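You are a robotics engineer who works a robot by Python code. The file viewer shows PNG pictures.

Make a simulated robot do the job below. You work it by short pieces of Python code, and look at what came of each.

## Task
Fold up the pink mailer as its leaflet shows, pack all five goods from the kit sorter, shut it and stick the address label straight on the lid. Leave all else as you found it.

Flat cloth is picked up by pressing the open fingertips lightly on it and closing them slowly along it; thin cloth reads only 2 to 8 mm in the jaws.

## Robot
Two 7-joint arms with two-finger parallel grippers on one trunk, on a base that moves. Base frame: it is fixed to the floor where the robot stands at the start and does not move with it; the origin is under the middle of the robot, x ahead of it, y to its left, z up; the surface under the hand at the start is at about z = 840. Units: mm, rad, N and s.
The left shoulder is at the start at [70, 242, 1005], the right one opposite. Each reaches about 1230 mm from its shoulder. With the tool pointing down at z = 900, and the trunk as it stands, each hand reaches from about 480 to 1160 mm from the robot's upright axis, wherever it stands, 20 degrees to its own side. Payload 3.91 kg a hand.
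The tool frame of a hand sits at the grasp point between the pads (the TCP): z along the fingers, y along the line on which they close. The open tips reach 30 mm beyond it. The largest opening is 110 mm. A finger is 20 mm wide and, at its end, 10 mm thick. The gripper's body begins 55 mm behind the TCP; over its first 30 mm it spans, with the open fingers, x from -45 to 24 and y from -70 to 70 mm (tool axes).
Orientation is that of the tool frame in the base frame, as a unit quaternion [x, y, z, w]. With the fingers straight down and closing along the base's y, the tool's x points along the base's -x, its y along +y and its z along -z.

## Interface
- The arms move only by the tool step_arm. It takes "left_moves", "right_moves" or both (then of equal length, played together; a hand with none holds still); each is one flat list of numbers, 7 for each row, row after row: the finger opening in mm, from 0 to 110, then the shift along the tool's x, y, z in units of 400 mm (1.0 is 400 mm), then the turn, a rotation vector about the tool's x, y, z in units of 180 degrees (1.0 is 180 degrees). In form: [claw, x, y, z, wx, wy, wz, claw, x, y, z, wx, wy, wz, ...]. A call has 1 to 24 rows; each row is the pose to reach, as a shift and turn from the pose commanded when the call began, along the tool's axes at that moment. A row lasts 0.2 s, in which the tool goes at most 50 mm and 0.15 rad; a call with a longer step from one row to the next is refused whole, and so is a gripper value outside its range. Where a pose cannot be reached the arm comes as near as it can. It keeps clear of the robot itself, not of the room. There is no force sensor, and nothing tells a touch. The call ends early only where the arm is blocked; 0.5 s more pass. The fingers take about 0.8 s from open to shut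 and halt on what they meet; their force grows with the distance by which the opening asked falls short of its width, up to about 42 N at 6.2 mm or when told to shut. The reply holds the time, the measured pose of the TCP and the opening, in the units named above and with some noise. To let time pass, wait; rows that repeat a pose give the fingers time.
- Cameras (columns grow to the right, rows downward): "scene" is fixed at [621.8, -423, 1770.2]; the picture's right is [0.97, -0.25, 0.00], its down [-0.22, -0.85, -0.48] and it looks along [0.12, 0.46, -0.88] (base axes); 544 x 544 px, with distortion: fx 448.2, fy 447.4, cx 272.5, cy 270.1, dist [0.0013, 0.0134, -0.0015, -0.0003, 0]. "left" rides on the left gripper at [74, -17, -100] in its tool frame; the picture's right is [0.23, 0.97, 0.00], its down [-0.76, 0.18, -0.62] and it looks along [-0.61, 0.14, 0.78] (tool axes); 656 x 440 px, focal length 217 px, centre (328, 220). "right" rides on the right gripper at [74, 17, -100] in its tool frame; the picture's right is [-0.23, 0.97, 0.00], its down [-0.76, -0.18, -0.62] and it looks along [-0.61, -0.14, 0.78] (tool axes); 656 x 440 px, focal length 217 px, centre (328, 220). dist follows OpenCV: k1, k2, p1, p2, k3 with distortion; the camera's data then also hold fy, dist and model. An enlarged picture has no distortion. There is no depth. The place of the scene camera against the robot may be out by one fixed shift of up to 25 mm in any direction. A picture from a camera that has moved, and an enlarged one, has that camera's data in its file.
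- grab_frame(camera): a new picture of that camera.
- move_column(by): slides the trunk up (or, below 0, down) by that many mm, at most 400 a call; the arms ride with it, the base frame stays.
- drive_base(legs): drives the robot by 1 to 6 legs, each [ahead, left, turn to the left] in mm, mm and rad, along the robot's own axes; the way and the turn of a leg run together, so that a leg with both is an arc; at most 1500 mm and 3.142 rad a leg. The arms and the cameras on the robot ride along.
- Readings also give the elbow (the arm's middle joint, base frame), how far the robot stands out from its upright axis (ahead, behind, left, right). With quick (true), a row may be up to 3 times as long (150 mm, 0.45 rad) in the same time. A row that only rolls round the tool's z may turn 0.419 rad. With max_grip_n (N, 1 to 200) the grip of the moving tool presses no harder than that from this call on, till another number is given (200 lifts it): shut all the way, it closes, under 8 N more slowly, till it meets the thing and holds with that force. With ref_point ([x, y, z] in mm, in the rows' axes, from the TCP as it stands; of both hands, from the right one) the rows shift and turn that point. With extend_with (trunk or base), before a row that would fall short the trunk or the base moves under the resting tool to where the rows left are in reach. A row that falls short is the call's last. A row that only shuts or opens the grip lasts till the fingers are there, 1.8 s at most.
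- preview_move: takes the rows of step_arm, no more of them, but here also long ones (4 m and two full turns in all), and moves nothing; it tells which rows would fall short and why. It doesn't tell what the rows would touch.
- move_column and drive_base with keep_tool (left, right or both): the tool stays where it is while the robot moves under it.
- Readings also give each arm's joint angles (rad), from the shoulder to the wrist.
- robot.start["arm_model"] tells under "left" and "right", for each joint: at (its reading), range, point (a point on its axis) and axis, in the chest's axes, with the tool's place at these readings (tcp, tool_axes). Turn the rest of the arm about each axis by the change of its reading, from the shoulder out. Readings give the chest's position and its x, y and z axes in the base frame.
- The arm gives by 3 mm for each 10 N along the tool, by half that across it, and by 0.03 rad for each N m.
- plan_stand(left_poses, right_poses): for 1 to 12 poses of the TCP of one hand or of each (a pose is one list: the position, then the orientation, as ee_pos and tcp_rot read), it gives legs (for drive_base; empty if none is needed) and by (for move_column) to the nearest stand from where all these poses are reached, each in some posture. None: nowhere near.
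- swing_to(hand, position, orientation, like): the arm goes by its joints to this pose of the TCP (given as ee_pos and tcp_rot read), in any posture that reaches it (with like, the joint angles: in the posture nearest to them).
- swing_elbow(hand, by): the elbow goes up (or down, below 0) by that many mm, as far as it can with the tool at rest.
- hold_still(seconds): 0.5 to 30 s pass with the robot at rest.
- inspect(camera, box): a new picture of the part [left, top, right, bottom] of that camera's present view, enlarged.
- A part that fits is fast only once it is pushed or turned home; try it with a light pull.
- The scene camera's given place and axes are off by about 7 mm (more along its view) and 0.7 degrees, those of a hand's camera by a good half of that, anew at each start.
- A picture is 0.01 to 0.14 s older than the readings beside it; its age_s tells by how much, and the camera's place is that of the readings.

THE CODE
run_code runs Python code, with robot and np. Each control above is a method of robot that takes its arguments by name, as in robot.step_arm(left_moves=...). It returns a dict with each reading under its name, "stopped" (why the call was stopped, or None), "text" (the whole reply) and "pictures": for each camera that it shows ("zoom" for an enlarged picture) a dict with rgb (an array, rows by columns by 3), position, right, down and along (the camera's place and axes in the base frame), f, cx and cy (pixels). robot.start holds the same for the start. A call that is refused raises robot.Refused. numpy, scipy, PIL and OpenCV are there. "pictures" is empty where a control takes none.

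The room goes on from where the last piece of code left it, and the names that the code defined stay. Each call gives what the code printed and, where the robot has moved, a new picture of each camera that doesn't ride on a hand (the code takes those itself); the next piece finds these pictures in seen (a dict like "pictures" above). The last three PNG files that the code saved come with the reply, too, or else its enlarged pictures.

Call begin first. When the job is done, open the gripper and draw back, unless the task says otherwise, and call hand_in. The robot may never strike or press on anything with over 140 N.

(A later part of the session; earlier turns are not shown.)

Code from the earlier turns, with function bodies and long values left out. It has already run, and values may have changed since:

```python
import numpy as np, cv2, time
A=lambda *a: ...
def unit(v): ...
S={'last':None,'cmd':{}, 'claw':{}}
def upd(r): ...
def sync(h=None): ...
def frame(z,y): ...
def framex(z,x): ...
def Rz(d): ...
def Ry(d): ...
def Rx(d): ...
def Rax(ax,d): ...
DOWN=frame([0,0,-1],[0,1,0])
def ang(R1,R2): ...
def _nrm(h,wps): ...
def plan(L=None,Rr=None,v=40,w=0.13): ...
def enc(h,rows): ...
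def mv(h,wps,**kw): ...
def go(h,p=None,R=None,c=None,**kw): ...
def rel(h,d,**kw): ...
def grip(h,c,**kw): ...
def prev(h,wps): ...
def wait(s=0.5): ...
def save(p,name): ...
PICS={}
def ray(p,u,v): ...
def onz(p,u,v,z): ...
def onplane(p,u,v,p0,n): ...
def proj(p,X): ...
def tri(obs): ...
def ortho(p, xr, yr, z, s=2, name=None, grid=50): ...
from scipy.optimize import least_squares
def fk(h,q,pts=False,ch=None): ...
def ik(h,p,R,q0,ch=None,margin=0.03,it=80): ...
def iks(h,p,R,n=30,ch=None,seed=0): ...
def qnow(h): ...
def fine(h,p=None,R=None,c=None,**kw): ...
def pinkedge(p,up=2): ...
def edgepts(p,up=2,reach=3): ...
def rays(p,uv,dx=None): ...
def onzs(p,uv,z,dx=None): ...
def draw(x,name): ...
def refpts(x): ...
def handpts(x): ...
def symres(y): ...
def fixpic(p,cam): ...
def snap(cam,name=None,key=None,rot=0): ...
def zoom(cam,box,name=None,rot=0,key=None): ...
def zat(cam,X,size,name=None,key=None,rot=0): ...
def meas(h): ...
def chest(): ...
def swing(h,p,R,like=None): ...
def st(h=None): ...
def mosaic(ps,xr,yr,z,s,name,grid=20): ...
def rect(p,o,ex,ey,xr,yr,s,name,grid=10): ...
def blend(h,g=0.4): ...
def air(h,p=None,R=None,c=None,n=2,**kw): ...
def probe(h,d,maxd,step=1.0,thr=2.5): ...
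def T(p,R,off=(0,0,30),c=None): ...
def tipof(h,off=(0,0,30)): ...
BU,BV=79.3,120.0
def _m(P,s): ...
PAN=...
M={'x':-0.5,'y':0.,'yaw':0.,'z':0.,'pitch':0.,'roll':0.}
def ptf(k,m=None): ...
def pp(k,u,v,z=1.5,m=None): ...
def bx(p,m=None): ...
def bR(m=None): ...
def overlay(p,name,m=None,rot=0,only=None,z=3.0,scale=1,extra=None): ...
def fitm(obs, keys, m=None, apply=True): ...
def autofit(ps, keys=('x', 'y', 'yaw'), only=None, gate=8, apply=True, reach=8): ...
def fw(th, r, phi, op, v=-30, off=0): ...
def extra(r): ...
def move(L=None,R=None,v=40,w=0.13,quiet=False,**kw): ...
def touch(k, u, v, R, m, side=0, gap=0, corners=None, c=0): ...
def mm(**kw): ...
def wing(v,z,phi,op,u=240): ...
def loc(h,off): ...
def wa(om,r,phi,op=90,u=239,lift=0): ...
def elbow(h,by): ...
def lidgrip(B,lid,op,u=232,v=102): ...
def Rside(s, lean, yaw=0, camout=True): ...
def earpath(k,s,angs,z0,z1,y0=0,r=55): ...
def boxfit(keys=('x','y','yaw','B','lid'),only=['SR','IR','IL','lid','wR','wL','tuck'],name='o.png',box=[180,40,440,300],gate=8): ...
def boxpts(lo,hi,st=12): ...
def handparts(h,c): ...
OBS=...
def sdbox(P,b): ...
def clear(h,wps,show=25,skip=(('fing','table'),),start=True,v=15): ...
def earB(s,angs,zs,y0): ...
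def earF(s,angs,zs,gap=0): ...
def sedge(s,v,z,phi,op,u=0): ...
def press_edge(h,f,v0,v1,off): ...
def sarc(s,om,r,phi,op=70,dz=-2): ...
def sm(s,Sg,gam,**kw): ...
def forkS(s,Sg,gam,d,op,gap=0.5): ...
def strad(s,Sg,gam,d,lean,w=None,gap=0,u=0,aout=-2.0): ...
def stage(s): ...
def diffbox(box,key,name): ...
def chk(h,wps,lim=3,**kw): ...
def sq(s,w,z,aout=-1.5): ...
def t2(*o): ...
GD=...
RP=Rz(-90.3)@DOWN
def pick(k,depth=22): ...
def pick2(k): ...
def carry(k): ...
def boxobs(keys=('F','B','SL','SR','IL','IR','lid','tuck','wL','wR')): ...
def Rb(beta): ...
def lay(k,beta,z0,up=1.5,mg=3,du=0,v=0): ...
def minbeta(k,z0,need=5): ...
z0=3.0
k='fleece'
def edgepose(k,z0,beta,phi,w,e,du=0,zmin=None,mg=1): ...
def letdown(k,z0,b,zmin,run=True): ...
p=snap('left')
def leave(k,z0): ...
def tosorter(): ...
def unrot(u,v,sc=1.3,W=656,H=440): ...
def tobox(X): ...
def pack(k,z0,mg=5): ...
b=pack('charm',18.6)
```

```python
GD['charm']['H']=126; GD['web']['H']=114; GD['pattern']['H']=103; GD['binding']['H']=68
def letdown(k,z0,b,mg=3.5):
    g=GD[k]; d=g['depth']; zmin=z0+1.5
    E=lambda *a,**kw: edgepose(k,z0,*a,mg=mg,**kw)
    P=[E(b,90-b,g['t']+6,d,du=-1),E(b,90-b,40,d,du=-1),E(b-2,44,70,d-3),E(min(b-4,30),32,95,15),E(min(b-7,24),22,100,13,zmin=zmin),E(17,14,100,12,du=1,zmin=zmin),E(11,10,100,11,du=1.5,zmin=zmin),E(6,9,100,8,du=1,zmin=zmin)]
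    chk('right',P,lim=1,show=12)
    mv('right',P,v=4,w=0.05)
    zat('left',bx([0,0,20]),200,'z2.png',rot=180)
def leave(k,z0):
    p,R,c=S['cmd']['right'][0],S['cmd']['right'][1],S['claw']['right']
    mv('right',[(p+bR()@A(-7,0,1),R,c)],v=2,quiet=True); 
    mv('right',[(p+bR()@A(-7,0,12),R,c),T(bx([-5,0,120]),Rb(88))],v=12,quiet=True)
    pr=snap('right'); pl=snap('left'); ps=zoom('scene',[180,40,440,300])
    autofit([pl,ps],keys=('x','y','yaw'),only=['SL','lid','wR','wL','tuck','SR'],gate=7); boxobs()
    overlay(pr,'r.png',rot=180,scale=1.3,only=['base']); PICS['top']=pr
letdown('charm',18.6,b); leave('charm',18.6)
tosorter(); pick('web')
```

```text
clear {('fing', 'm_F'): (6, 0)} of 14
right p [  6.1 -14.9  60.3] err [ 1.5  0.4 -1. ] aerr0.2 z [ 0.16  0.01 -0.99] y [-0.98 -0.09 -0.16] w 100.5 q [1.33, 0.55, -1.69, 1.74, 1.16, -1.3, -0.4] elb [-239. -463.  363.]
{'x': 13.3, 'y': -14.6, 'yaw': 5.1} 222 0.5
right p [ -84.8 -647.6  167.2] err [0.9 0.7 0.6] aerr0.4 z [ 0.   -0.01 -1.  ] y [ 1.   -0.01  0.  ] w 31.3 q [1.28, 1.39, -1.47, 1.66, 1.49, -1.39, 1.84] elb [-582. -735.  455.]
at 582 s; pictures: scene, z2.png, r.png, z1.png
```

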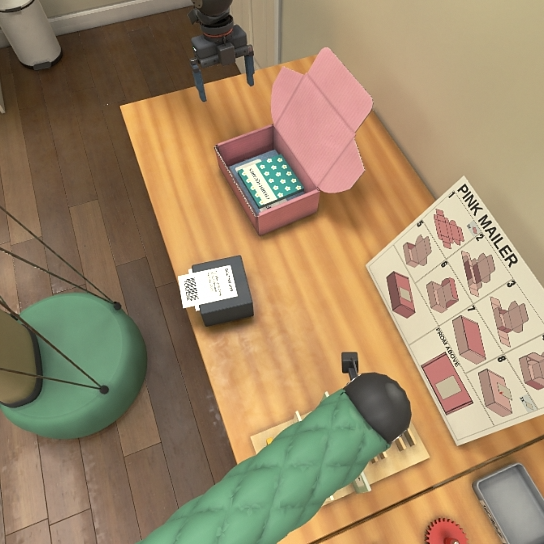

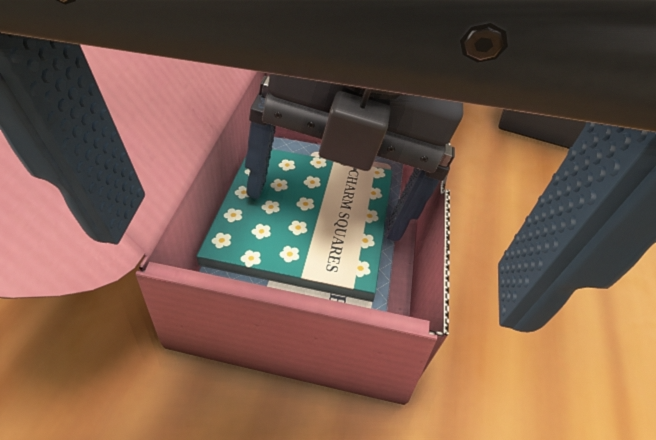

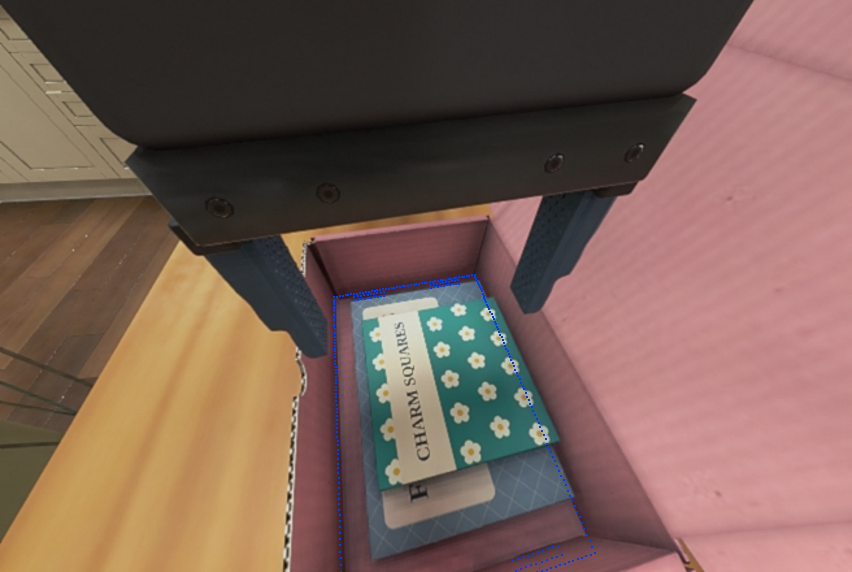

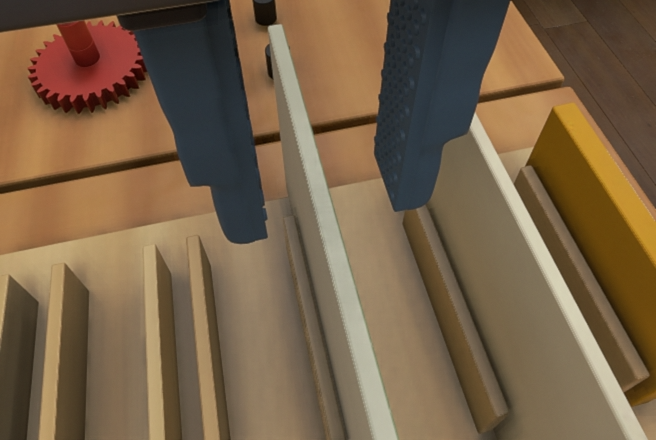

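```python
def pick2(k):
    g=GD[k]; c=max(0,g['t']-2.5) if g['t']<7 else 0
    mv('right',[T([g['u'],g['v'],g['top']-g['depth']],RP)],v=10,quiet=True)
    mv('right',[(None,None,g['t']+6),(None,None,c),(None,None,c)],max_grip_n=12); g['w']=S['last']['right_gripper_width']
    rel('right',[0,0,50],v=10,quiet=True); rel('right',[0,0,215-g['top']+g['H']-50],v=25)
def lay(k,beta,z0,up=1.5,mg=3,du=0,v=0):
    g=GD[k]; b=np.radians(beta)
    return T(bx([77.8-g['t']*np.sin(b)-mg+du,v,z0+up]),Rb(beta),(0,g['t']/2,30-g['depth']+g['H']),None)
b=pack('web',30,mg=8)
```

```text
right p [ -85.7 -646.8  133. ] err [-0.   1.5  0.4] aerr0.3 z [ 0. -0. -1.] y [ 1. -0.  0.] w 5.2 q [1.32, 1.38, -1.57, 1.64, 1.5, -1.33, 1.83] elb [-574. -735.  447.]
right p [ -86.6 -646.1  338. ] err [-0.9  2.2  1. ] aerr0.2 z [ 0.  0. -1.] y [ 1. -0.  0.] w 5.2 q [1.46, 1.41, -1.35, 1.69, 1.56, -1.67, 1.83] elb [-586. -734.  482.]
right p [-28.5 -16.5 290.3] err [-2.   1.7 -1.7] aerr0.3 z [ 0. -0. -1.] y [-1.   -0.09 -0.  ] w 5.2 q [1.47, 0.58, -1.44, 1.85, 1.49, -1.66, -0.41] elb [-233. -476.  444.]
right p [-27.3 -19.3 291.6] err [-0.8 -1.2 -0.4] aerr0.3 z [ 0. -0. -1.] y [-1.   -0.09 -0.  ] w 5.2 q [1.49, 0.58, -1.46, 1.85, 1.51, -1.66, -0.41] elb [-233. -479.  447.]
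beta 27 w 5.2
clear {('fing', 'm_F'): (8, 17)} of 18
right p [ -5.2 -16.7 122.7] err [ 0.7 -0.4 -1.4] aerr0.2 z [ 0.7   0.06 -0.71] y [-0.7  -0.06 -0.71] w 5.2 q [1.26, 0.65, -1.65, 2.02, 0.43, -1.3, -0.1] elb [-274. -510.  342.]
right p [-27.3 -19.3  90.4] err [-0.7 -1.2  0.7] aerr0.3 z [ 0.89  0.07 -0.45] y [-0.45 -0.04 -0.89] w 5.2 q [1.14, 0.66, -1.71, 2.05, -0.06, -1.3, 0.08] elb [-301. -512.  290.]
at 604 s; pictures: scene, z3.png
```

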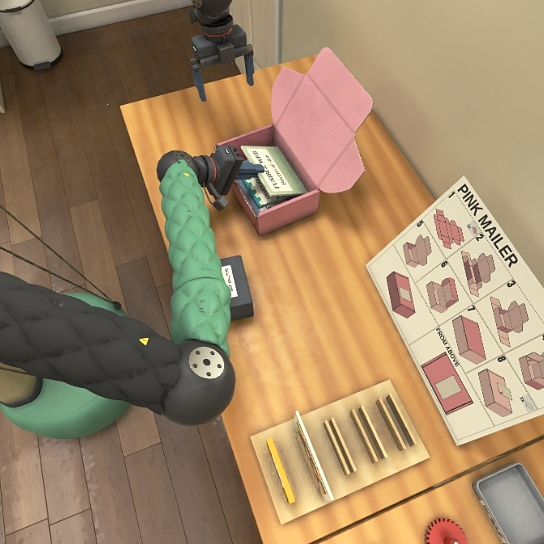

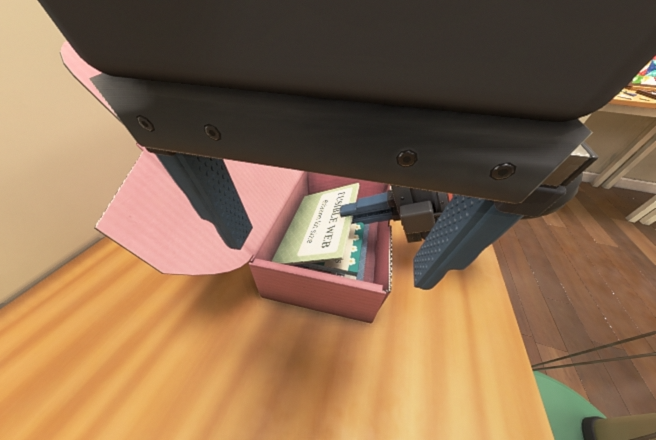

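```python
def letdown(k,z0,b,mg=3.5,W=90):
    g=GD[k]; d=g['depth']; zmin=z0+1.5
    E=lambda *a,**kw: edgepose(k,z0,*a,mg=mg,**kw)
    P=[E(b,90-b,g['t']+5,d,du=-1),E(b,90-b-3,35,d,du=-1),E(b-2,44,65,d-4),E(min(b-4,30),32,W-5,14,zmin=zmin),E(min(b-7,24),22,W,12,zmin=zmin),E(min(b-11,17),15,W,11,du=0.5,zmin=zmin),E(10,11,W,10,du=0.5,zmin=zmin),E(6,10,W,8,du=0,zmin=zmin)]
    chk('right',P,lim=1,show=12)
    mv('right',P,v=4,w=0.05)
    zat('left',bx([0,0,20]),200,'z2.png',rot=180)
letdown('web',30,b,mg=7); leave('web',30)
tosorter(); pick('pattern')
```

```text
clear {('fing', 'm_F'): (5, 0)} of 14
right p [ 10.2 -14.7  72.5] err [-0.5  0.1  1.1] aerr0.3 z [ 0.18  0.02 -0.98] y [-0.98 -0.08 -0.18] w 89.8 q [1.29, 0.56, -1.61, 1.75, 1.12, -1.35, -0.42] elb [-245. -466.  348.]
{'x': 13.8, 'y': -14.4, 'yaw': 4.8} 201 0.46
right p [-144.3 -648.7  154.5] err [ 0.3 -0.3 -0.5] aerr0.3 z [ 0.  0. -1.] y [ 1. -0.  0.] w 32.8 q [1.13, 1.49, -1.36, 1.78, 1.48, -1.34, 1.85] elb [-634. -746.  465.]
at 624 s; pictures: scene, z2.png, r.png, z1.png
```

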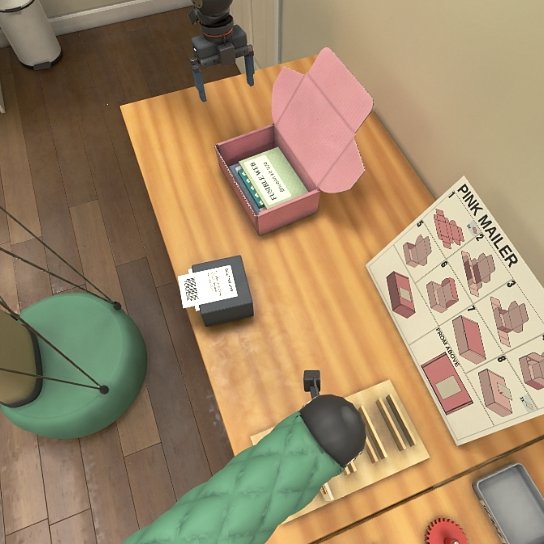

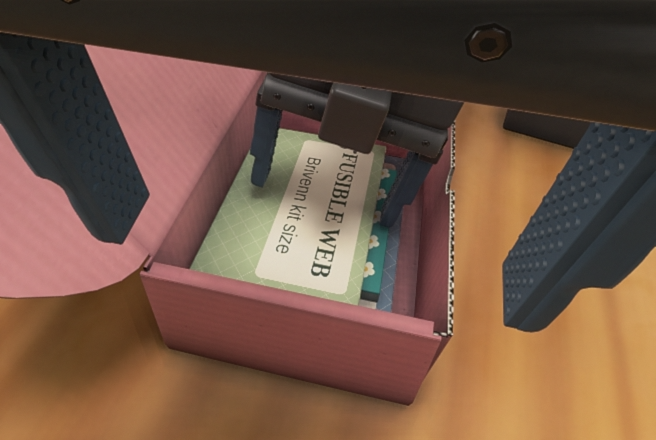

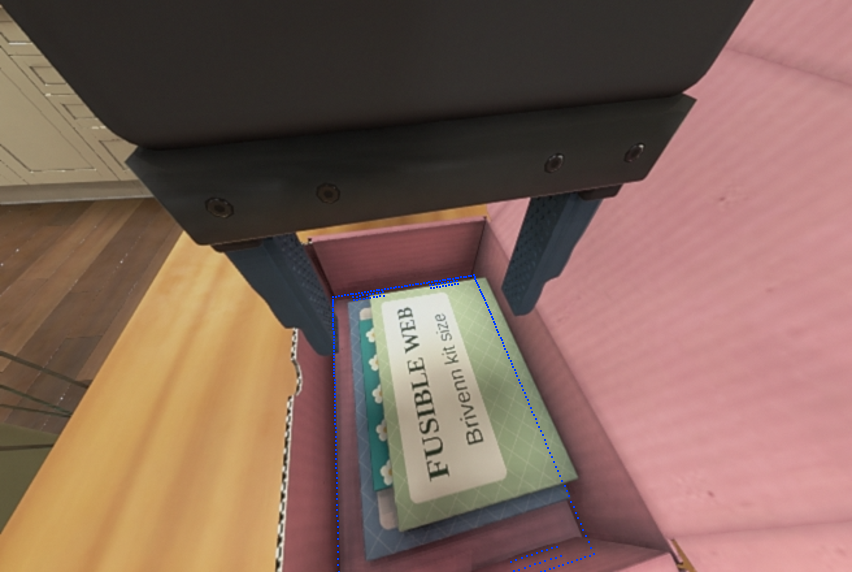

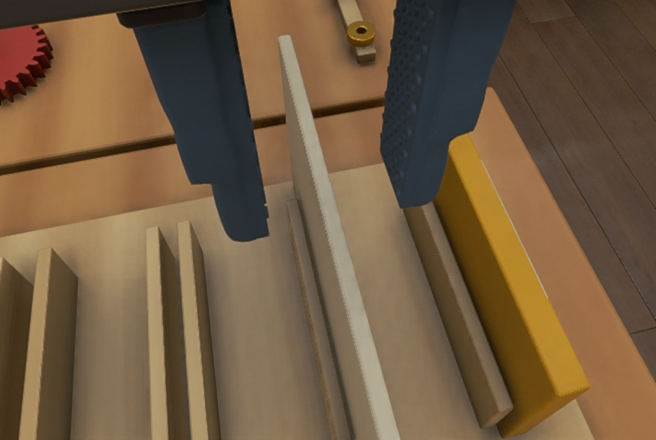

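```python
b=pack('pattern',35.2,mg=9)
letdown('pattern',35.2,b,mg=8,W=80); leave('pattern',35.2)
tosorter(); pick('binding',depth=18)
```

```text
right p [-145.5 -648.8  120.7] err [-0.9 -0.4 -0.3] aerr0.3 z [-0.  0. -1.] y [ 1. -0. -0.] w 4.3 q [1.08, 1.47, -1.37, 1.76, 1.47, -1.3, 1.85] elb [-629. -741.  453.]
right p [-146.  -647.2  324.4] err [-1.4  1.2 -1.6] aerr0.3 z [ 0. -0. -1.] y [ 1. -0.  0.] w 4.3 q [1.23, 1.52, -1.15, 1.82, 1.57, -1.64, 1.85] elb [-646. -746.  484.]
right p [-27.1 -15.  279. ] err [-1.1  2.7 -2. ] aerr0.3 z [-0. -0. -1.] y [-1.   -0.08  0.  ] w 4.3 q [1.4, 0.57, -1.37, 1.84, 1.44, -1.71, -0.41] elb [-235. -471.  413.]
right p [-26.6 -18.1 279.8] err [-0.5 -0.4 -1.2] aerr0.2 z [ 0. -0. -1.] y [-1.   -0.08 -0.  ] w 4.3 q [1.39, 0.57, -1.37, 1.85, 1.44, -1.71, -0.42] elb [-240. -475.  413.]
beta 26 w 4.3
clear {('fing', 'm_F'): (9, 17), ('body', 'm_F'): (10, 17)} of 18
right p [  0.5 -15.6 120.7] err [-1.1 -0.2 -0.6] aerr0.2 z [ 0.71  0.06 -0.71] y [-0.7  -0.06 -0.71] w 4.3 q [1.18, 0.64, -1.57, 1.99, 0.4, -1.3, -0.15] elb [-285. -505.  317.]
right p [-19.1 -17.9  86.9] err [-1.1 -0.8 -1. ] aerr0.6 z [ 0.9   0.07 -0.43] y [-0.43 -0.04 -0.9 ] w 4.5 q [1.05, 0.65, -1.62, 2.02, -0.12, -1.28, 0.02] elb [-317. -510.  264.]
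clear {('fing', 'm_F'): (7, 0), ('body', 'm_F'): (10, 0)} of 14
right p [ 15.3 -13.7  74.3] err [-0.9  0.5 -0.6] aerr0.2 z [ 0.17  0.01 -0.98] y [-0.98 -0.08 -0.18] w 80.0 q [1.22, 0.55, -1.53, 1.73, 1.09, -1.4, -0.46] elb [-251. -463.  323.]
{'x': 16.2, 'y': -13.7, 'yaw': 4.6} 226 0.45
right p [-204.9 -647.8  121.3] err [-0.4  0.5  0.8] aerr0.3 z [ 0. -0. -1.] y [ 1. -0.  0.] w 38.1 q [0.96, 1.58, -1.29, 1.87, 1.46, -1.24, 1.88] elb [-676. -750.  480.]
at 669 s; pictures: scene, z2.png, r.png, z1.png
```

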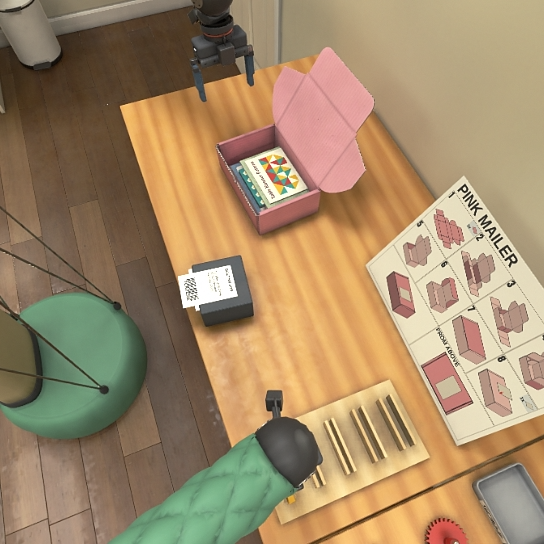

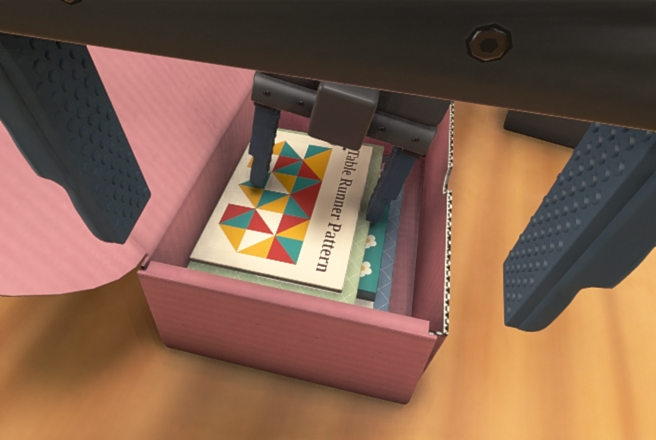

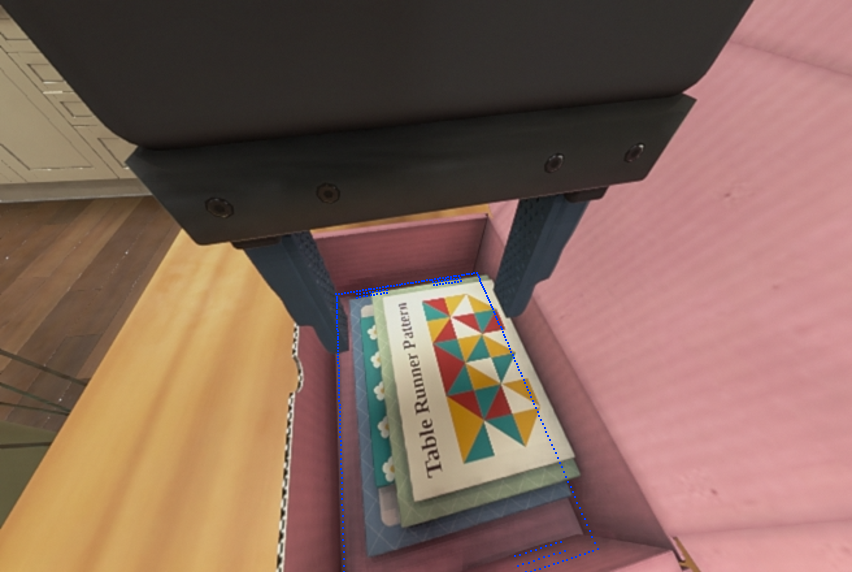

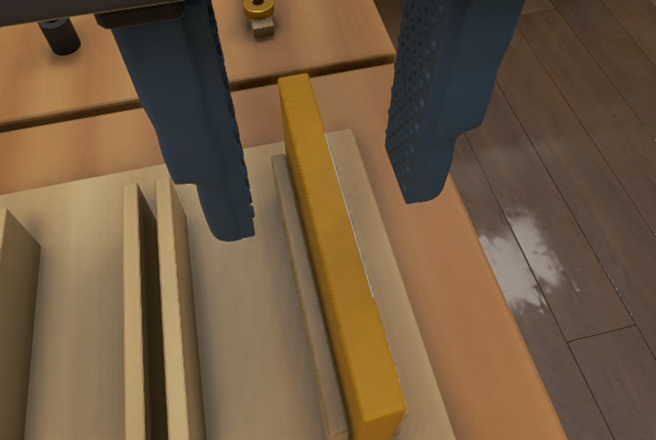

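```python
def minbeta(k,z0,need=5,mg=10):
    for b in range(20,70):
        p,R,c=lay(k,b,z0,mg=mg); g=GD[k]
        d=min(sdbox(P@R.T+p,OBS['m_F']).min() for w in (g['t'],g['t']+6) for P in handparts('right',w).values())
        wall=bx([-BU,0,84]); y=(R.T@(wall-p))[1]
        if d>need and y>g['t']/2+14: return b
print(minbeta('binding',39.6))
b=pack('binding',39.6,mg=11)
```

```text
40
right p [-206.1 -647.5   91. ] err [-1.6  0.8  0.5] aerr0.3 z [ 0.    0.01 -1.  ] y [ 1.   -0.01  0.  ] w 10.1 q [0.92, 1.56, -1.3, 1.85, 1.45, -1.2, 1.87] elb [-668. -746.  472.]
right p [-204.8 -647.3  295.1] err [-0.3  1.   0.1] aerr0.3 z [ 0.  0. -1.] y [ 1.   -0.01  0.  ] w 10.1 q [1.05, 1.64, -1.07, 1.93, 1.6, -1.53, 1.86] elb [-703. -749.  507.]
right p [-24.9 -16.4 251. ] err [-1.2  0.5  1. ] aerr0.4 z [ 0.01 -0.   -1.  ] y [-1.   -0.08 -0.01] w 10.1 q [1.29, 0.55, -1.29, 1.84, 1.35, -1.75, -0.43] elb [-242. -467.  363.]
right p [-24.6 -16.  249.9] err [-0.9  0.9 -0.1] aerr0.2 z [-0.  0. -1.] y [-1.   -0.08  0.  ] w 10.1 q [1.29, 0.55, -1.29, 1.84, 1.36, -1.75, -0.44] elb [-241. -466.  364.]
beta 40 w 10.1
clear {('body', 'm_F'): (6, 14)} of 15
right p [ 21.  -12.6 105.8] err [-0.5  0.7 -0.3] aerr0.2 z [ 0.7   0.06 -0.71] y [-0.71 -0.05 -0.71] w 10.1 q [1.09, 0.62, -1.46, 1.94, 0.37, -1.3, -0.24] elb [-291. -495.  275.]
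right p [ 18.  -13.9  98.4] err [-0.1 -0.4  1.2] aerr0.1 z [ 0.76  0.06 -0.64] y [-0.64 -0.05 -0.77] w 10.1 q [1.07, 0.62, -1.49, 1.95, 0.25, -1.27, -0.18] elb [-302. -496.  270.]
at 690 s; pictures: scene, z3.png
```

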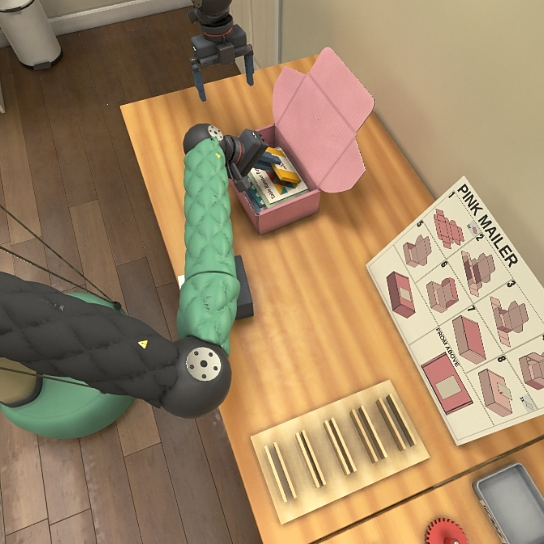

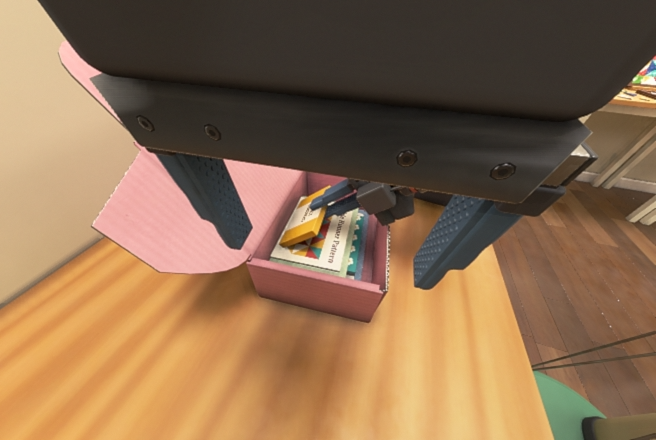

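```python
k='binding'; z0=39.6; g=GD[k]; zmin=z0+1.5
E=lambda *a,**kw: edgepose(k,z0,*a,mg=9,**kw)
P=[E(40,50,15,18,du=-1),E(40,48,35,17,du=-1),E(36,40,48,14),E(30,32,52,12,zmin=zmin),E(23,26,52,11,zmin=zmin),E(16,22,52,10,zmin=zmin),E(8,20,52,8,zmin=zmin)]
chk('right',P,lim=1,show=12)
mv('right',P,v=4,w=0.05)
zat('left',bx([0,0,20]),200,'z2.png',rot=180)
p,R=S['cmd']['right']
mv('right',[(p+bR()@A(-9,0,1),R)],v=2,quiet=True)
mv('right',[(p+bR()@A(-14,0,15),R),T(bx([-15,0,130]),Rb(85),c=100)],v=12,quiet=True,max_grip_n=200)
pr=snap('right','r.png',rot=180,key='top')
mv('right',[T([-120,-250,220],Rz(30)@DOWN),T([-260,-420,250],DOWN)],v=35,w=0.15)
p=zoom('scene',[200,40,400,240],'z1.png',key='a')
```

```text
clear {('body', 'm_F'): (8, 0)} of 10
right p [ 32.9 -10.1  81.5] err [-0.   2.3 -0.1] aerr0.3 z [ 0.34  0.02 -0.94] y [-0.94 -0.08 -0.34] w 51.9 q [1.15, 0.55, -1.44, 1.76, 0.87, -1.39, -0.44] elb [-265. -464.  295.]
right p [-260.4 -420.9  278.3] err [-0.4 -0.9 -1.7] aerr0.3 z [-0. -0. -1.] y [-0.  1. -0.] w 100.2 q [1.06, 1.52, -1.08, 2.33, 1.53, -1.57, 0.78] elb [-648. -746.  475.]
at 700 s; pictures: scene, z2.png, r.png, z1.png
```

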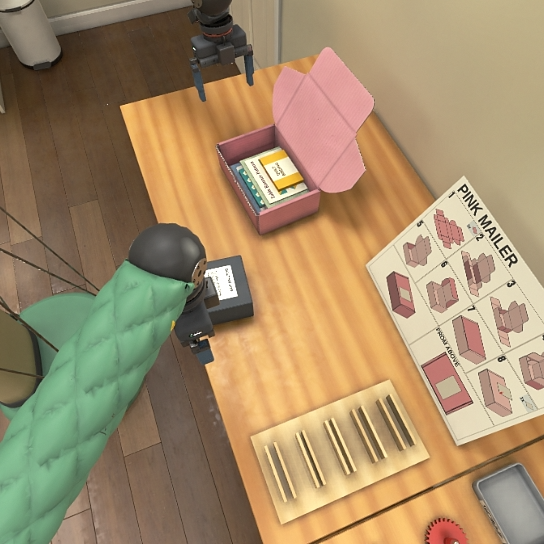

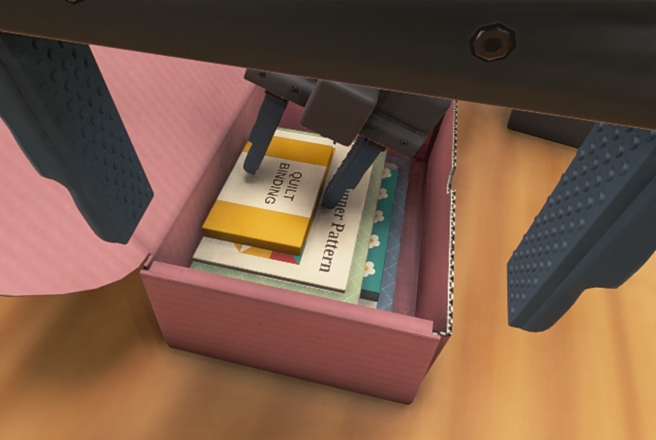

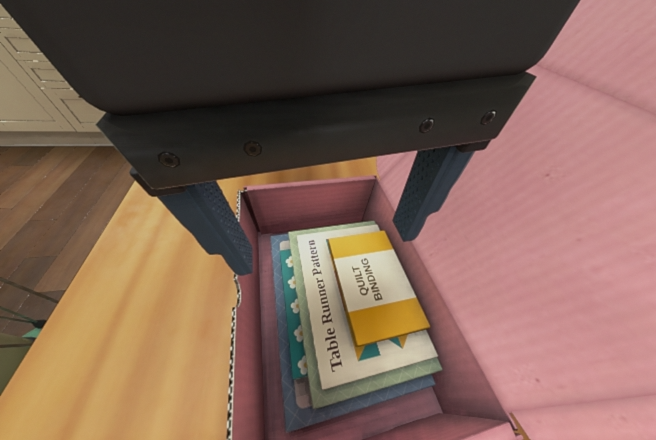

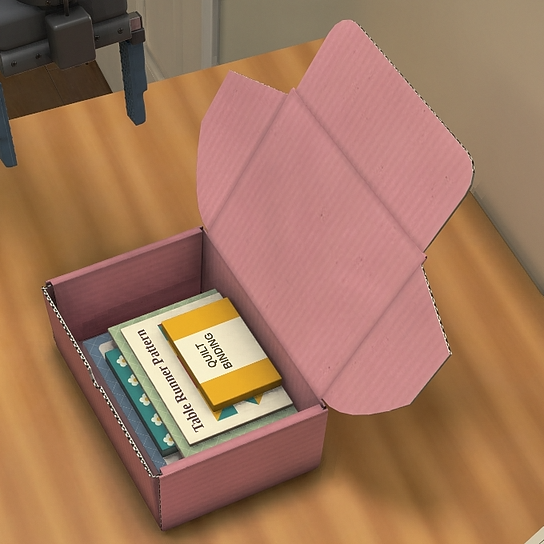

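```python
pa=PICS['a']
obs=[(pa,163,529,'base',-80.5,-121.5,0),(pa,321,466,'base',80.3,-121.5,0),(pa,44,288,'F',-161.3,118,1.5),(pa,159,478,'F',-161.3,-118,1.5),
 (pa,327,406,'SR',80.3,-205,0),(pa,426,258,'lid',316,-110,3),(pa,294,88,'lid',316,110,3),(pa,449,353,'wR',283,-184,3),(pa,412,401,'wR',229,-184,3),(pa,230,71,'wL',283,184,3),(pa,206,120,'wL',229,184,3),(pa,202,228,'IL',76.3,209,0)]
fitm(obs,['x','y','yaw','B','lid','F','wL','wR'])
overlay(pa,'o.png',scale=1.7,only=['base','F','B','SL','SR','lid','tuck','wL','wR','spL','spR'])
p=zat('left',bx([0,100,60]),220); overlay(p,'z1.png',rot=180,scale=1.3,only=['base','F','B','SL','SR','lid','tuck','wL','wR','spL','spR'],z=0)
```

```text
{'x': 16.4, 'y': -13.5, 'yaw': 5.2, 'B': 90.1, 'lid': -32.6, 'F': 87.9, 'wL': 0.8, 'wR': 1.4} [ 0.1  3.2 -0.4 -0.1  0.5 -2.2 -2.4 -2.5  2.4  0.4  1.5 -2.6 -1.9 -1.3  2.  -0.6 -2.2  2.3  2.4 -1.2 -2.6  2.1  0.3  2.4]
at 700 s; pictures: o.png, z1.png
```

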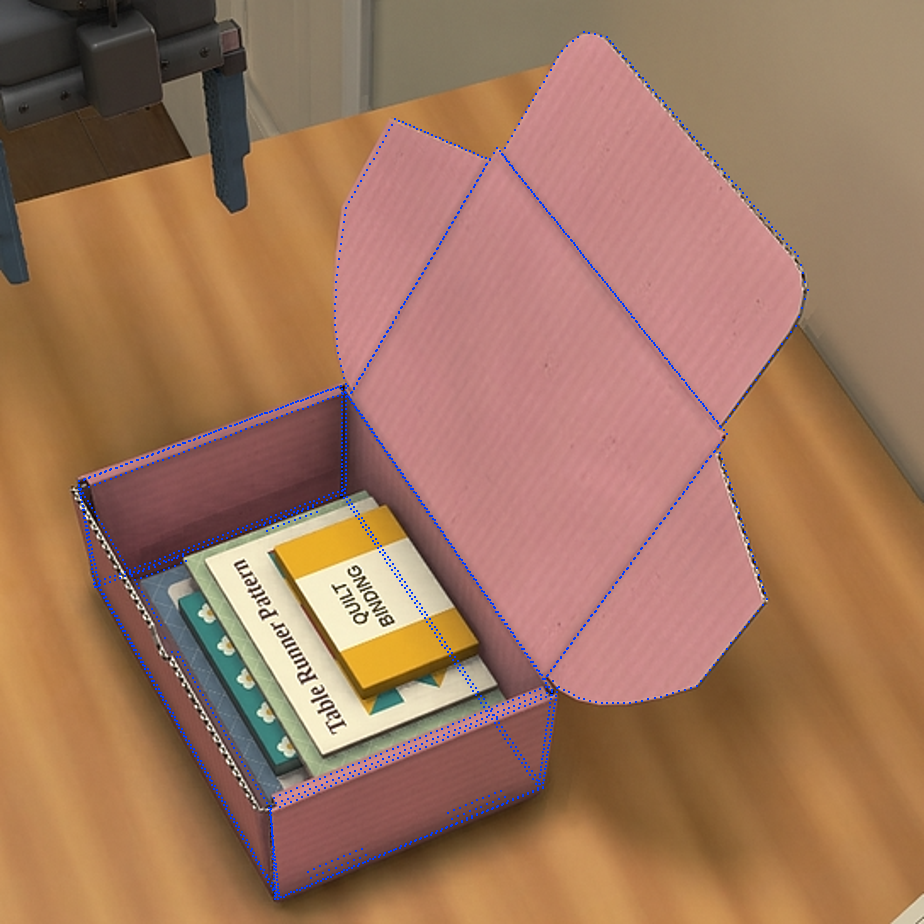

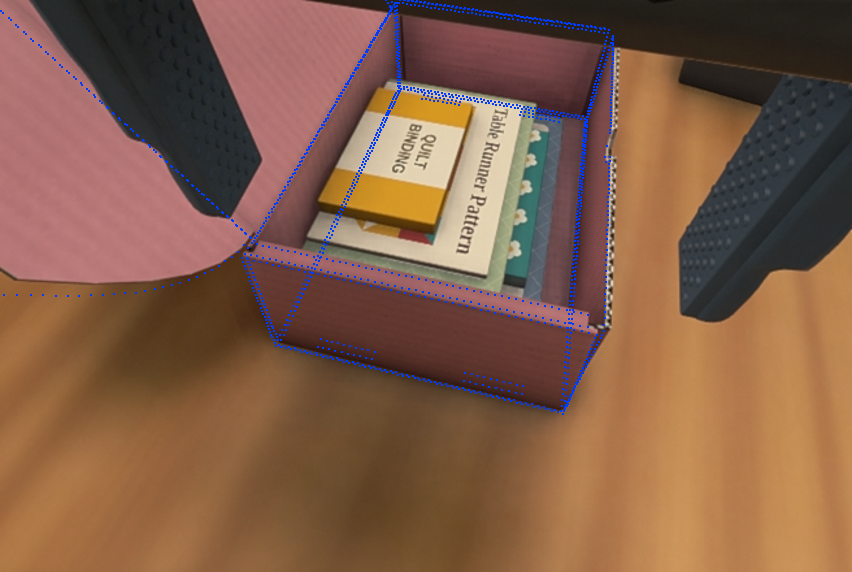

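```python
boxobs(('F','B','SL','SR','IL','IR','lid','tuck'))
def wf(s,om,op,d=28,u=252,lid=None):
    k='w'+'RL'[s>0]; m=mm(**{k:om}); 
    if lid is not None: m['lid']=lid
    Rk,t=ptf(k,m)
    return T(Rk@A(u,s*(110+d),1.5)+t,Rk@Rx(-90*s)@DOWN,(0,0,30),op)
app=[T(bx([20,260,210]),Rside(1,45,0),c=60),wf(1,10,50,110),wf(1,5,40,28)]
fold=[wf(1,a,5) for a in list(range(10,121,10))+[124]]
chk('left',app+fold,show=20)
prev('left',app+fold[2::3])
```

```text
clear {('fing', 'm_lid'): (15, 48)} of 49
every row is in reach
at 700 s; pictures: scene
```

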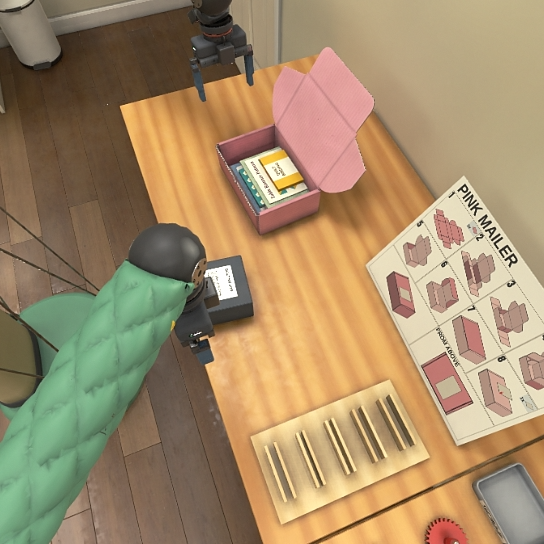

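```python
mv('left',app[:2],v=25,w=0.13); blend('left',0.6)
mv('left',app[2:]+[wf(1,5,4.5),wf(1,5,4.5)],v=15)
fold=[wf(1,a,4.5) for a in list(range(10,121,10))+[124]]
mv('left',fold[:6],v=10,w=0.1)
p=zoom('scene',[200,30,400,230]); overlay(p,'z2.png',m=mm(wL=60),scale=1.3,only=['F','SR','lid','tuck','wL','wR'])
mv('left',fold[6:],v=10,w=0.1); wait(1)
p=zoom('scene',[200,30,400,230]); overlay(p,'z1.png',m=mm(wL=124),scale=1.3,only=['F','SR','lid','tuck','wL','wR'])
mv('left',[wf(1,110,5),wf(1,95,6),wf(1,85,8),wf(1,85,45,34),wf(1,85,45,100)],v=12,w=0.1)
M['wL']=85
p=zoom('scene',[200,30,400,230],key='a'); overlay(p,'o.png',scale=1.5,only=['F','SR','lid','tuck','wL','wR'])
```

```text
left p [101.4 243.9 172.5] err [ 0.8  0.8 -0.6] aerr0.3 z [ 0.23 -0.97 -0.1 ] y [ 0.81  0.25 -0.53] w 50.2 q [0.78, 0.82, -0.93, 1.5, 2.53, -0.81, -0.96] elb [-398.  648.  232.]
left p [124.1 164.8 163.7] err [ 0.  -0.1  1. ] aerr0.3 z [ 0.16 -0.99 -0.05] y [ 0.83  0.16 -0.53] w 4.5 q [0.78, 0.66, -0.88, 1.4, 2.45, -0.87, -0.95] elb [-359.  584.  187.]
left p [ 89.  134.7 185.7] err [ 0.1  1.9 -1.3] aerr1.7 z [ 0.77 -0.46 -0.45] y [ 0.36  0.89 -0.28] w 4.9 q [1.96, 0.51, -2.57, 1.9, 2.85, 0.62, -0.42] elb [-234.  520.  645.]
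MSG ['left hand out of reach, approached as far as the arm can: row 1 (row 1: joint 3, 5 at its end (1 is at the shoulder); short by 7.0 mm and 0.105 rad)']
STOPPED None far True
left p [ 87.7 133.5 186.1] err [-8.5 61.8  0.2] aerr65.7 z [ 0.77 -0.46 -0.45] y [ 0.36  0.89 -0.28] w 4.8 q [1.96, 0.51, -2.57, 1.9, 2.85, 0.62, -0.42] elb [-237.  518.  645.]
Traceback (most recent call last):
  File "code84", line 7, in <module>
    mv('left',fold[6:],v=10,w=0.1); wait(1)
    ~~^^^^^^^^^^^^^^^^^^^^^^^^^^^^
  File "code28", line 23, in move
    if not ok and S.get('strict',True): raise RuntimeError('move fell short')
                                        ^^^^^^^^^^^^^^^^^^^^^^^^^^^^^^^^^^^^^
RuntimeError: move fell short
at 711 s; pictures: scene, z2.png
```

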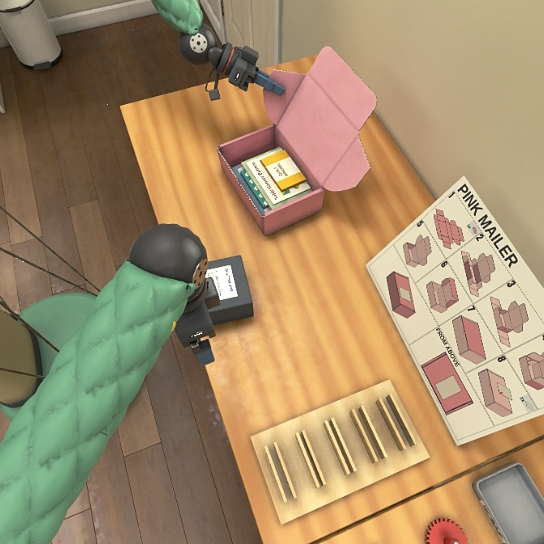

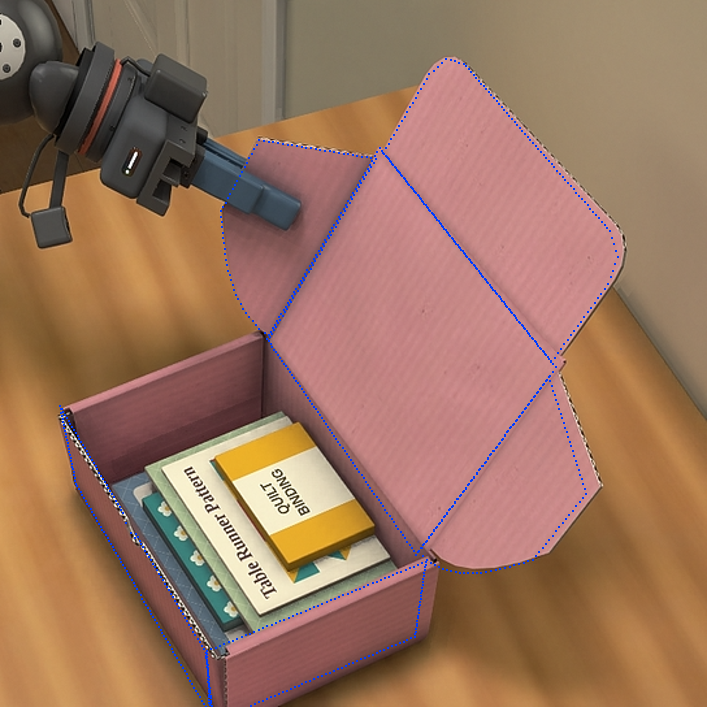

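```python
sync('left'); p,R=S['cmd']['left']
grip('left',40)
prev('left',[(p-R[:,2]*80,R),(p-R[:,2]*130+A(0,30,60),R)])
S['strict']=False
mv('left',[(p-R[:,2]*80,R),(p-R[:,2]*130+A(0,30,60),R)],v=20)
S['strict']=True
```

```text
left p [ 89.5 134.5 186.2] err [1.8 1.  0.1] aerr0.2 z [ 0.77 -0.46 -0.45] y [ 0.36  0.89 -0.28] w 39.7 q [1.96, 0.51, -2.57, 1.9, 2.85, 0.62, -0.42] elb [-237.  518.  645.]
left hand would fall short: row 2 (row 2: joint 3, 5 at its end (1 is at the shoulder); short by 95.0 mm and 0.035 rad; another posture of the arm reaches the last pose; with extend_with the robot looks for a place from which the rows are in reach)
MSG ['left hand out of reach, approached as far as the arm can: row 5 (row 5: joint 3, 5 at its end (1 is at the shoulder); short by 10.0 mm and 0.017 rad)']
STOPPED None far True
left p [ 23.8 176.2 228.3] err [ 35.8 -46.8 -76.2] aerr1.0 z [ 0.77 -0.47 -0.44] y [ 0.37  0.88 -0.29] w 39.6 q [2.05, 0.67, -2.57, 2.08, 2.87, 0.63, -0.55] elb [-292.  595.  660.]
at 714 s; pictures: scene
```

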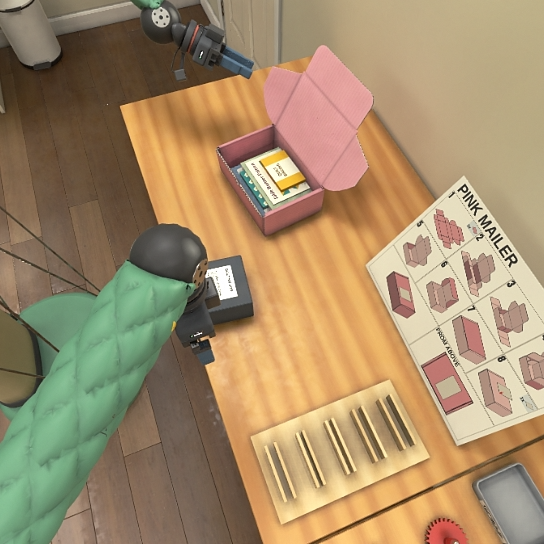

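```python
M['wL']=30; boxobs()
def jclear(h,q1):
    q0=qnow(h); c=S['claw'][h]
    W=[(*fk(h,q0+(q1-q0)*t),c) for t in np.linspace(0,1,30)]
    print(np.array([w[0] for w in W[::4]]).round().tolist()); return clear(h,W,start=False,show=60,skip=())
tp=A(-130,350,330)
q1,e=ik('left',tp,DOWN,[1.5,1.1,-1.5,2.0,1.5,-1.6,1.0]); print(q1.round(2),e)
d=jclear('left',q1)
if d>25: swing('left',tp,DOWN,q1)
```

```text
[ 1.53  1.15 -1.46  2.13  1.6  -1.64  1.  ] 8.112794067202069e-05
[[18.0, 175.0, 234.0], [-23.0, 112.0, 248.0], [-67.0, 82.0, 266.0], [-105.0, 84.0, 280.0], [-129.0, 114.0, 287.0], [-137.0, 167.0, 292.0], [-134.0, 239.0, 301.0], [-130.0, 327.0, 322.0]]
clear {('fing', 'm_wL'): (57, 0)} of 30
left p [-130.1  348.8  328.9] err [-0.1 -1.2 -1.1] aerr0.2 z [-0. -0. -1.] y [ 0.  1. -0.] w 39.6 q [1.53, 1.15, -1.45, 2.15, 1.6, -1.65, 1.01] elb [-435.  751.  483.]
at 719 s; pictures: scene
```

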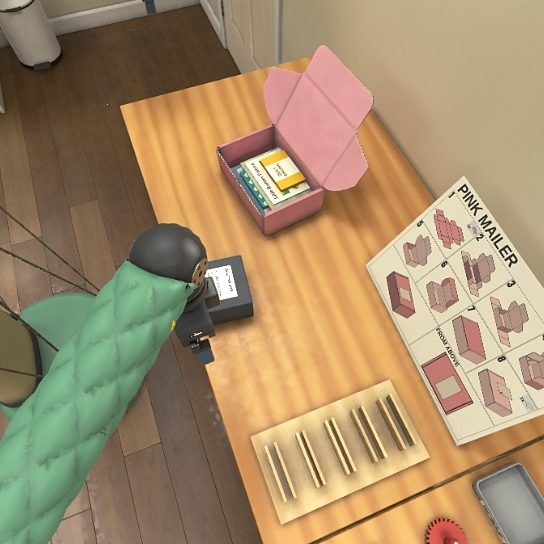

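```python
def fit2(ps,keys,segs,gate=6,reach=6):
    E=[(p,edgepts(p,1,reach)[::2]) for p in ps]; m=dict(M)
    def segpx(p,mm_):
        tf={k:ptf(k,mm_) for k in set(s[0] for s in segs)}
        return proj(p,np.array([tf[k][0]@A(a)+tf[k][1] for k,a,b in segs])),proj(p,np.array([tf[k][0]@A(b)+tf[k][1] for k,a,b in segs]))
    for g in [gate*3,gate*1.5,gate,3]:
        asg=[]
        for p,e in E:
            a,b=segpx(p,m); ab=b-a; t=np.clip(((e[:,None]-a)*ab).sum(2)/((ab*ab).sum(1)+1e-9),0,1)
            d=np.linalg.norm(e[:,None]-a-t[...,None]*ab,axis=2); j=d.argmin(1); k=d.min(1)<g; asg.append((e[k],j[k]))
        def res(x):
            m2=dict(m); m2.update(zip(keys,x)); out=[]
            for (p,_),(e,j) in zip(E,asg):
                a,b=segpx(p,m2); ab=(b-a)[j]; n=np.c_[-ab[:,1],ab[:,0]]/np.linalg.norm(ab,axis=1)[:,None]; out.append(((e-a[j])*n).sum(1))
            return np.concatenate(out+[(x-x0)*0.05])
        x0=A([m[k] for k in keys]); r=least_squares(res,x0,loss='soft_l1'); m.update(zip(keys,r.x))
    print({k:round(float(m[k]),1) for k in keys},len(r.fun),np.median(np.abs(r.fun)).round(2)); M.update(m)
def psegs(k,z): P=PAN[k][3]; return [(k,(*a,z),(*b,z)) for a,b in zip(P,P[1:]+P[:1])]
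TRAY=[('base',(-80.5,-121,0.5),(80.5,-121,0.5)),('base',(-80.5,121,0.5),(80.5,121,0.5)),('base',(-80.5,-121,0.5),(-80.5,121,0.5)),
 ('base',(80.5,-121.5,0),(80.5,-121.5,85)),('base',(-80.5,121.5,0),(-80.5,121.5,85)),('base',(-80.5,121,86.5),(80.5,121,86.5))]
SHOW=['F','SR','SL','lid','tuck','wL','wR']
def lidfit(keys=('x','y','yaw','lid','wL','wR'),box=[200,30,400,245],parts=('lid','tuck','wL','wR'),name='o.png'):
    p=zoom('scene',box,key='a'); fit2([p],keys,TRAY+sum([psegs(k,3) for k in parts],[])); overlay(p,name,scale=1.6,only=SHOW); boxobs()
M.update(x=21,y=-12,yaw=8,wL=30); lidfit()
def wf(s,om,op,d=30,u=255,tilt=40,back=0):
    k='w'+'RL'[s>0]; Rk,t=ptf(k,mm(**{k:om}))
    R=Rk@Rz(-tilt*s)@Rx(-90*s)@DOWN
    return T(Rk@A(u,s*(110+d),1.5)+t-R[:,2]*back,R,(0,0,30),op)
for a in [0,30,60,90,124]: print(a,wf(1,a,5)[1][:,2].round(2),wf(1,a,5)[1][:,0].round(2))
boxobs(('F','B','SL','SR','IL','IR','lid','tuck'))
clear('left',[wf(1,a,5) for a in range(30,125,4)],start=False)
```

```text
{'x': 20.5, 'y': -19.1, 'yaw': 8.2, 'lid': -29.4, 'wL': 27.2, 'wR': 2.7} 424 0.35
0 [-0.2  -0.8  -0.56] [-0.46  0.58 -0.67]
30 [ 0.11 -0.65 -0.75] [-0.73  0.46 -0.51]
60 [ 0.32 -0.34 -0.89] [-0.9  0.2 -0.4]
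90 [ 0.35  0.05 -0.94] [-0.93 -0.13 -0.35]
124 [ 0.18  0.46 -0.87] [-0.78 -0.48 -0.41]
clear {('fing', 'm_lid'): (12, 23)} of 24
at 719 s; pictures: o.png
```

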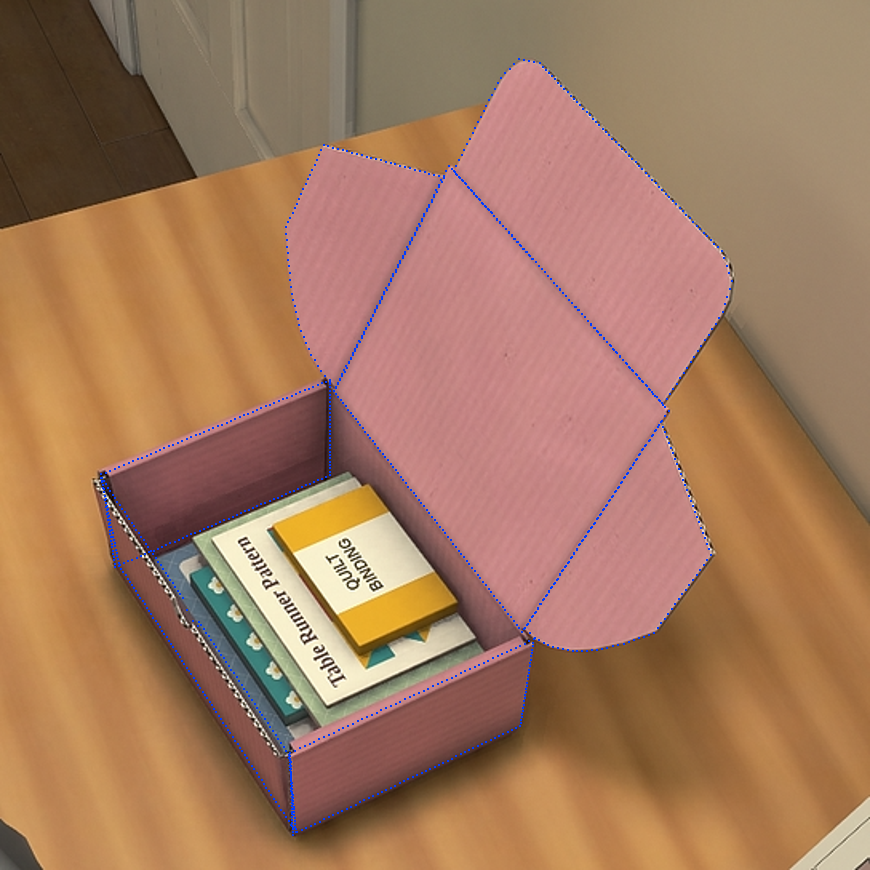

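```python
tl=lambda a: np.interp(a,[0,60,124],[40,35,25])
def wfa(s,a,op,**kw): return wf(s,a,op,tilt=tl(a),**kw)
app=[T(bx([0,230,280]),DOWN,c=45),wfa(1,27,40,back=90)]
chk('left',app+[wfa(1,27,40)]+[wfa(1,a,5) for a in range(30,125,10)],show=20)
mv('left',app,v=30); blend('left',0.6)
mv('left',[wfa(1,27,40),wfa(1,27,5),wfa(1,27,5)],v=15)
fold=[wfa(1,a,5) for a in list(range(35,121,10))+[124]]
r=prev('left',fold)
if 'every row' in r['text']:
    mv('left',fold,v=10,w=0.1); wait(1)
    p=zoom('scene',[200,30,400,230]); overlay(p,'z1.png',m=mm(wL=124),scale=1.3,only=SHOW)
    mv('left',[wfa(1,110,5),wfa(1,95,6),wfa(1,85,8),wfa(1,85,40),wfa(1,85,40,back=90)],v=12,w=0.1)
    M['wL']=85; lidfit()
```

```text
clear {('fing', 'm_lid'): (14, 48)} of 49
left p [ 98.1 214.7 256.5] err [-1.  -1.  -0.6] aerr0.2 z [ 0.12 -0.69 -0.71] y [ 0.71  0.56 -0.43] w 39.7 q [1.2, 0.84, -1.21, 1.62, 1.86, -1.06, -0.13] elb [-329.  655.  361.]
left p [110.5 152.2 193.3] err [ 1.1 -1.   0.1] aerr0.2 z [ 0.11 -0.69 -0.71] y [ 0.71  0.56 -0.43] w 5.4 q [1.16, 0.74, -1.25, 1.57, 1.78, -0.99, -0.12] elb [-300.  613.  333.]
every row is in reach
left p [ 99.   71.2 200. ] err [0.9 0.3 0.5] aerr0.2 z [ 0.37  0.56 -0.74] y [-0.6   0.75  0.27] w 5.4 q [1.42, 0.35, -1.63, 1.56, 0.82, -1.9, 1.74] elb [-180.  425.  410.]
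left p [ 43.5 107.2 285.4] err [1.  0.3 1.4] aerr0.2 z [ 0.5  -0.   -0.87] y [-0.07  1.   -0.04] w 39.6 q [1.45, 0.66, -1.49, 1.92, 0.98, -1.45, 1.37] elb [-246.  575.  439.]
{'x': 27.4, 'y': -17.7, 'yaw': 9.4, 'lid': -31.5, 'wL': 87.6, 'wR': 0.7} 328 0.39
at 736 s; pictures: scene, z1.png, o.png
```

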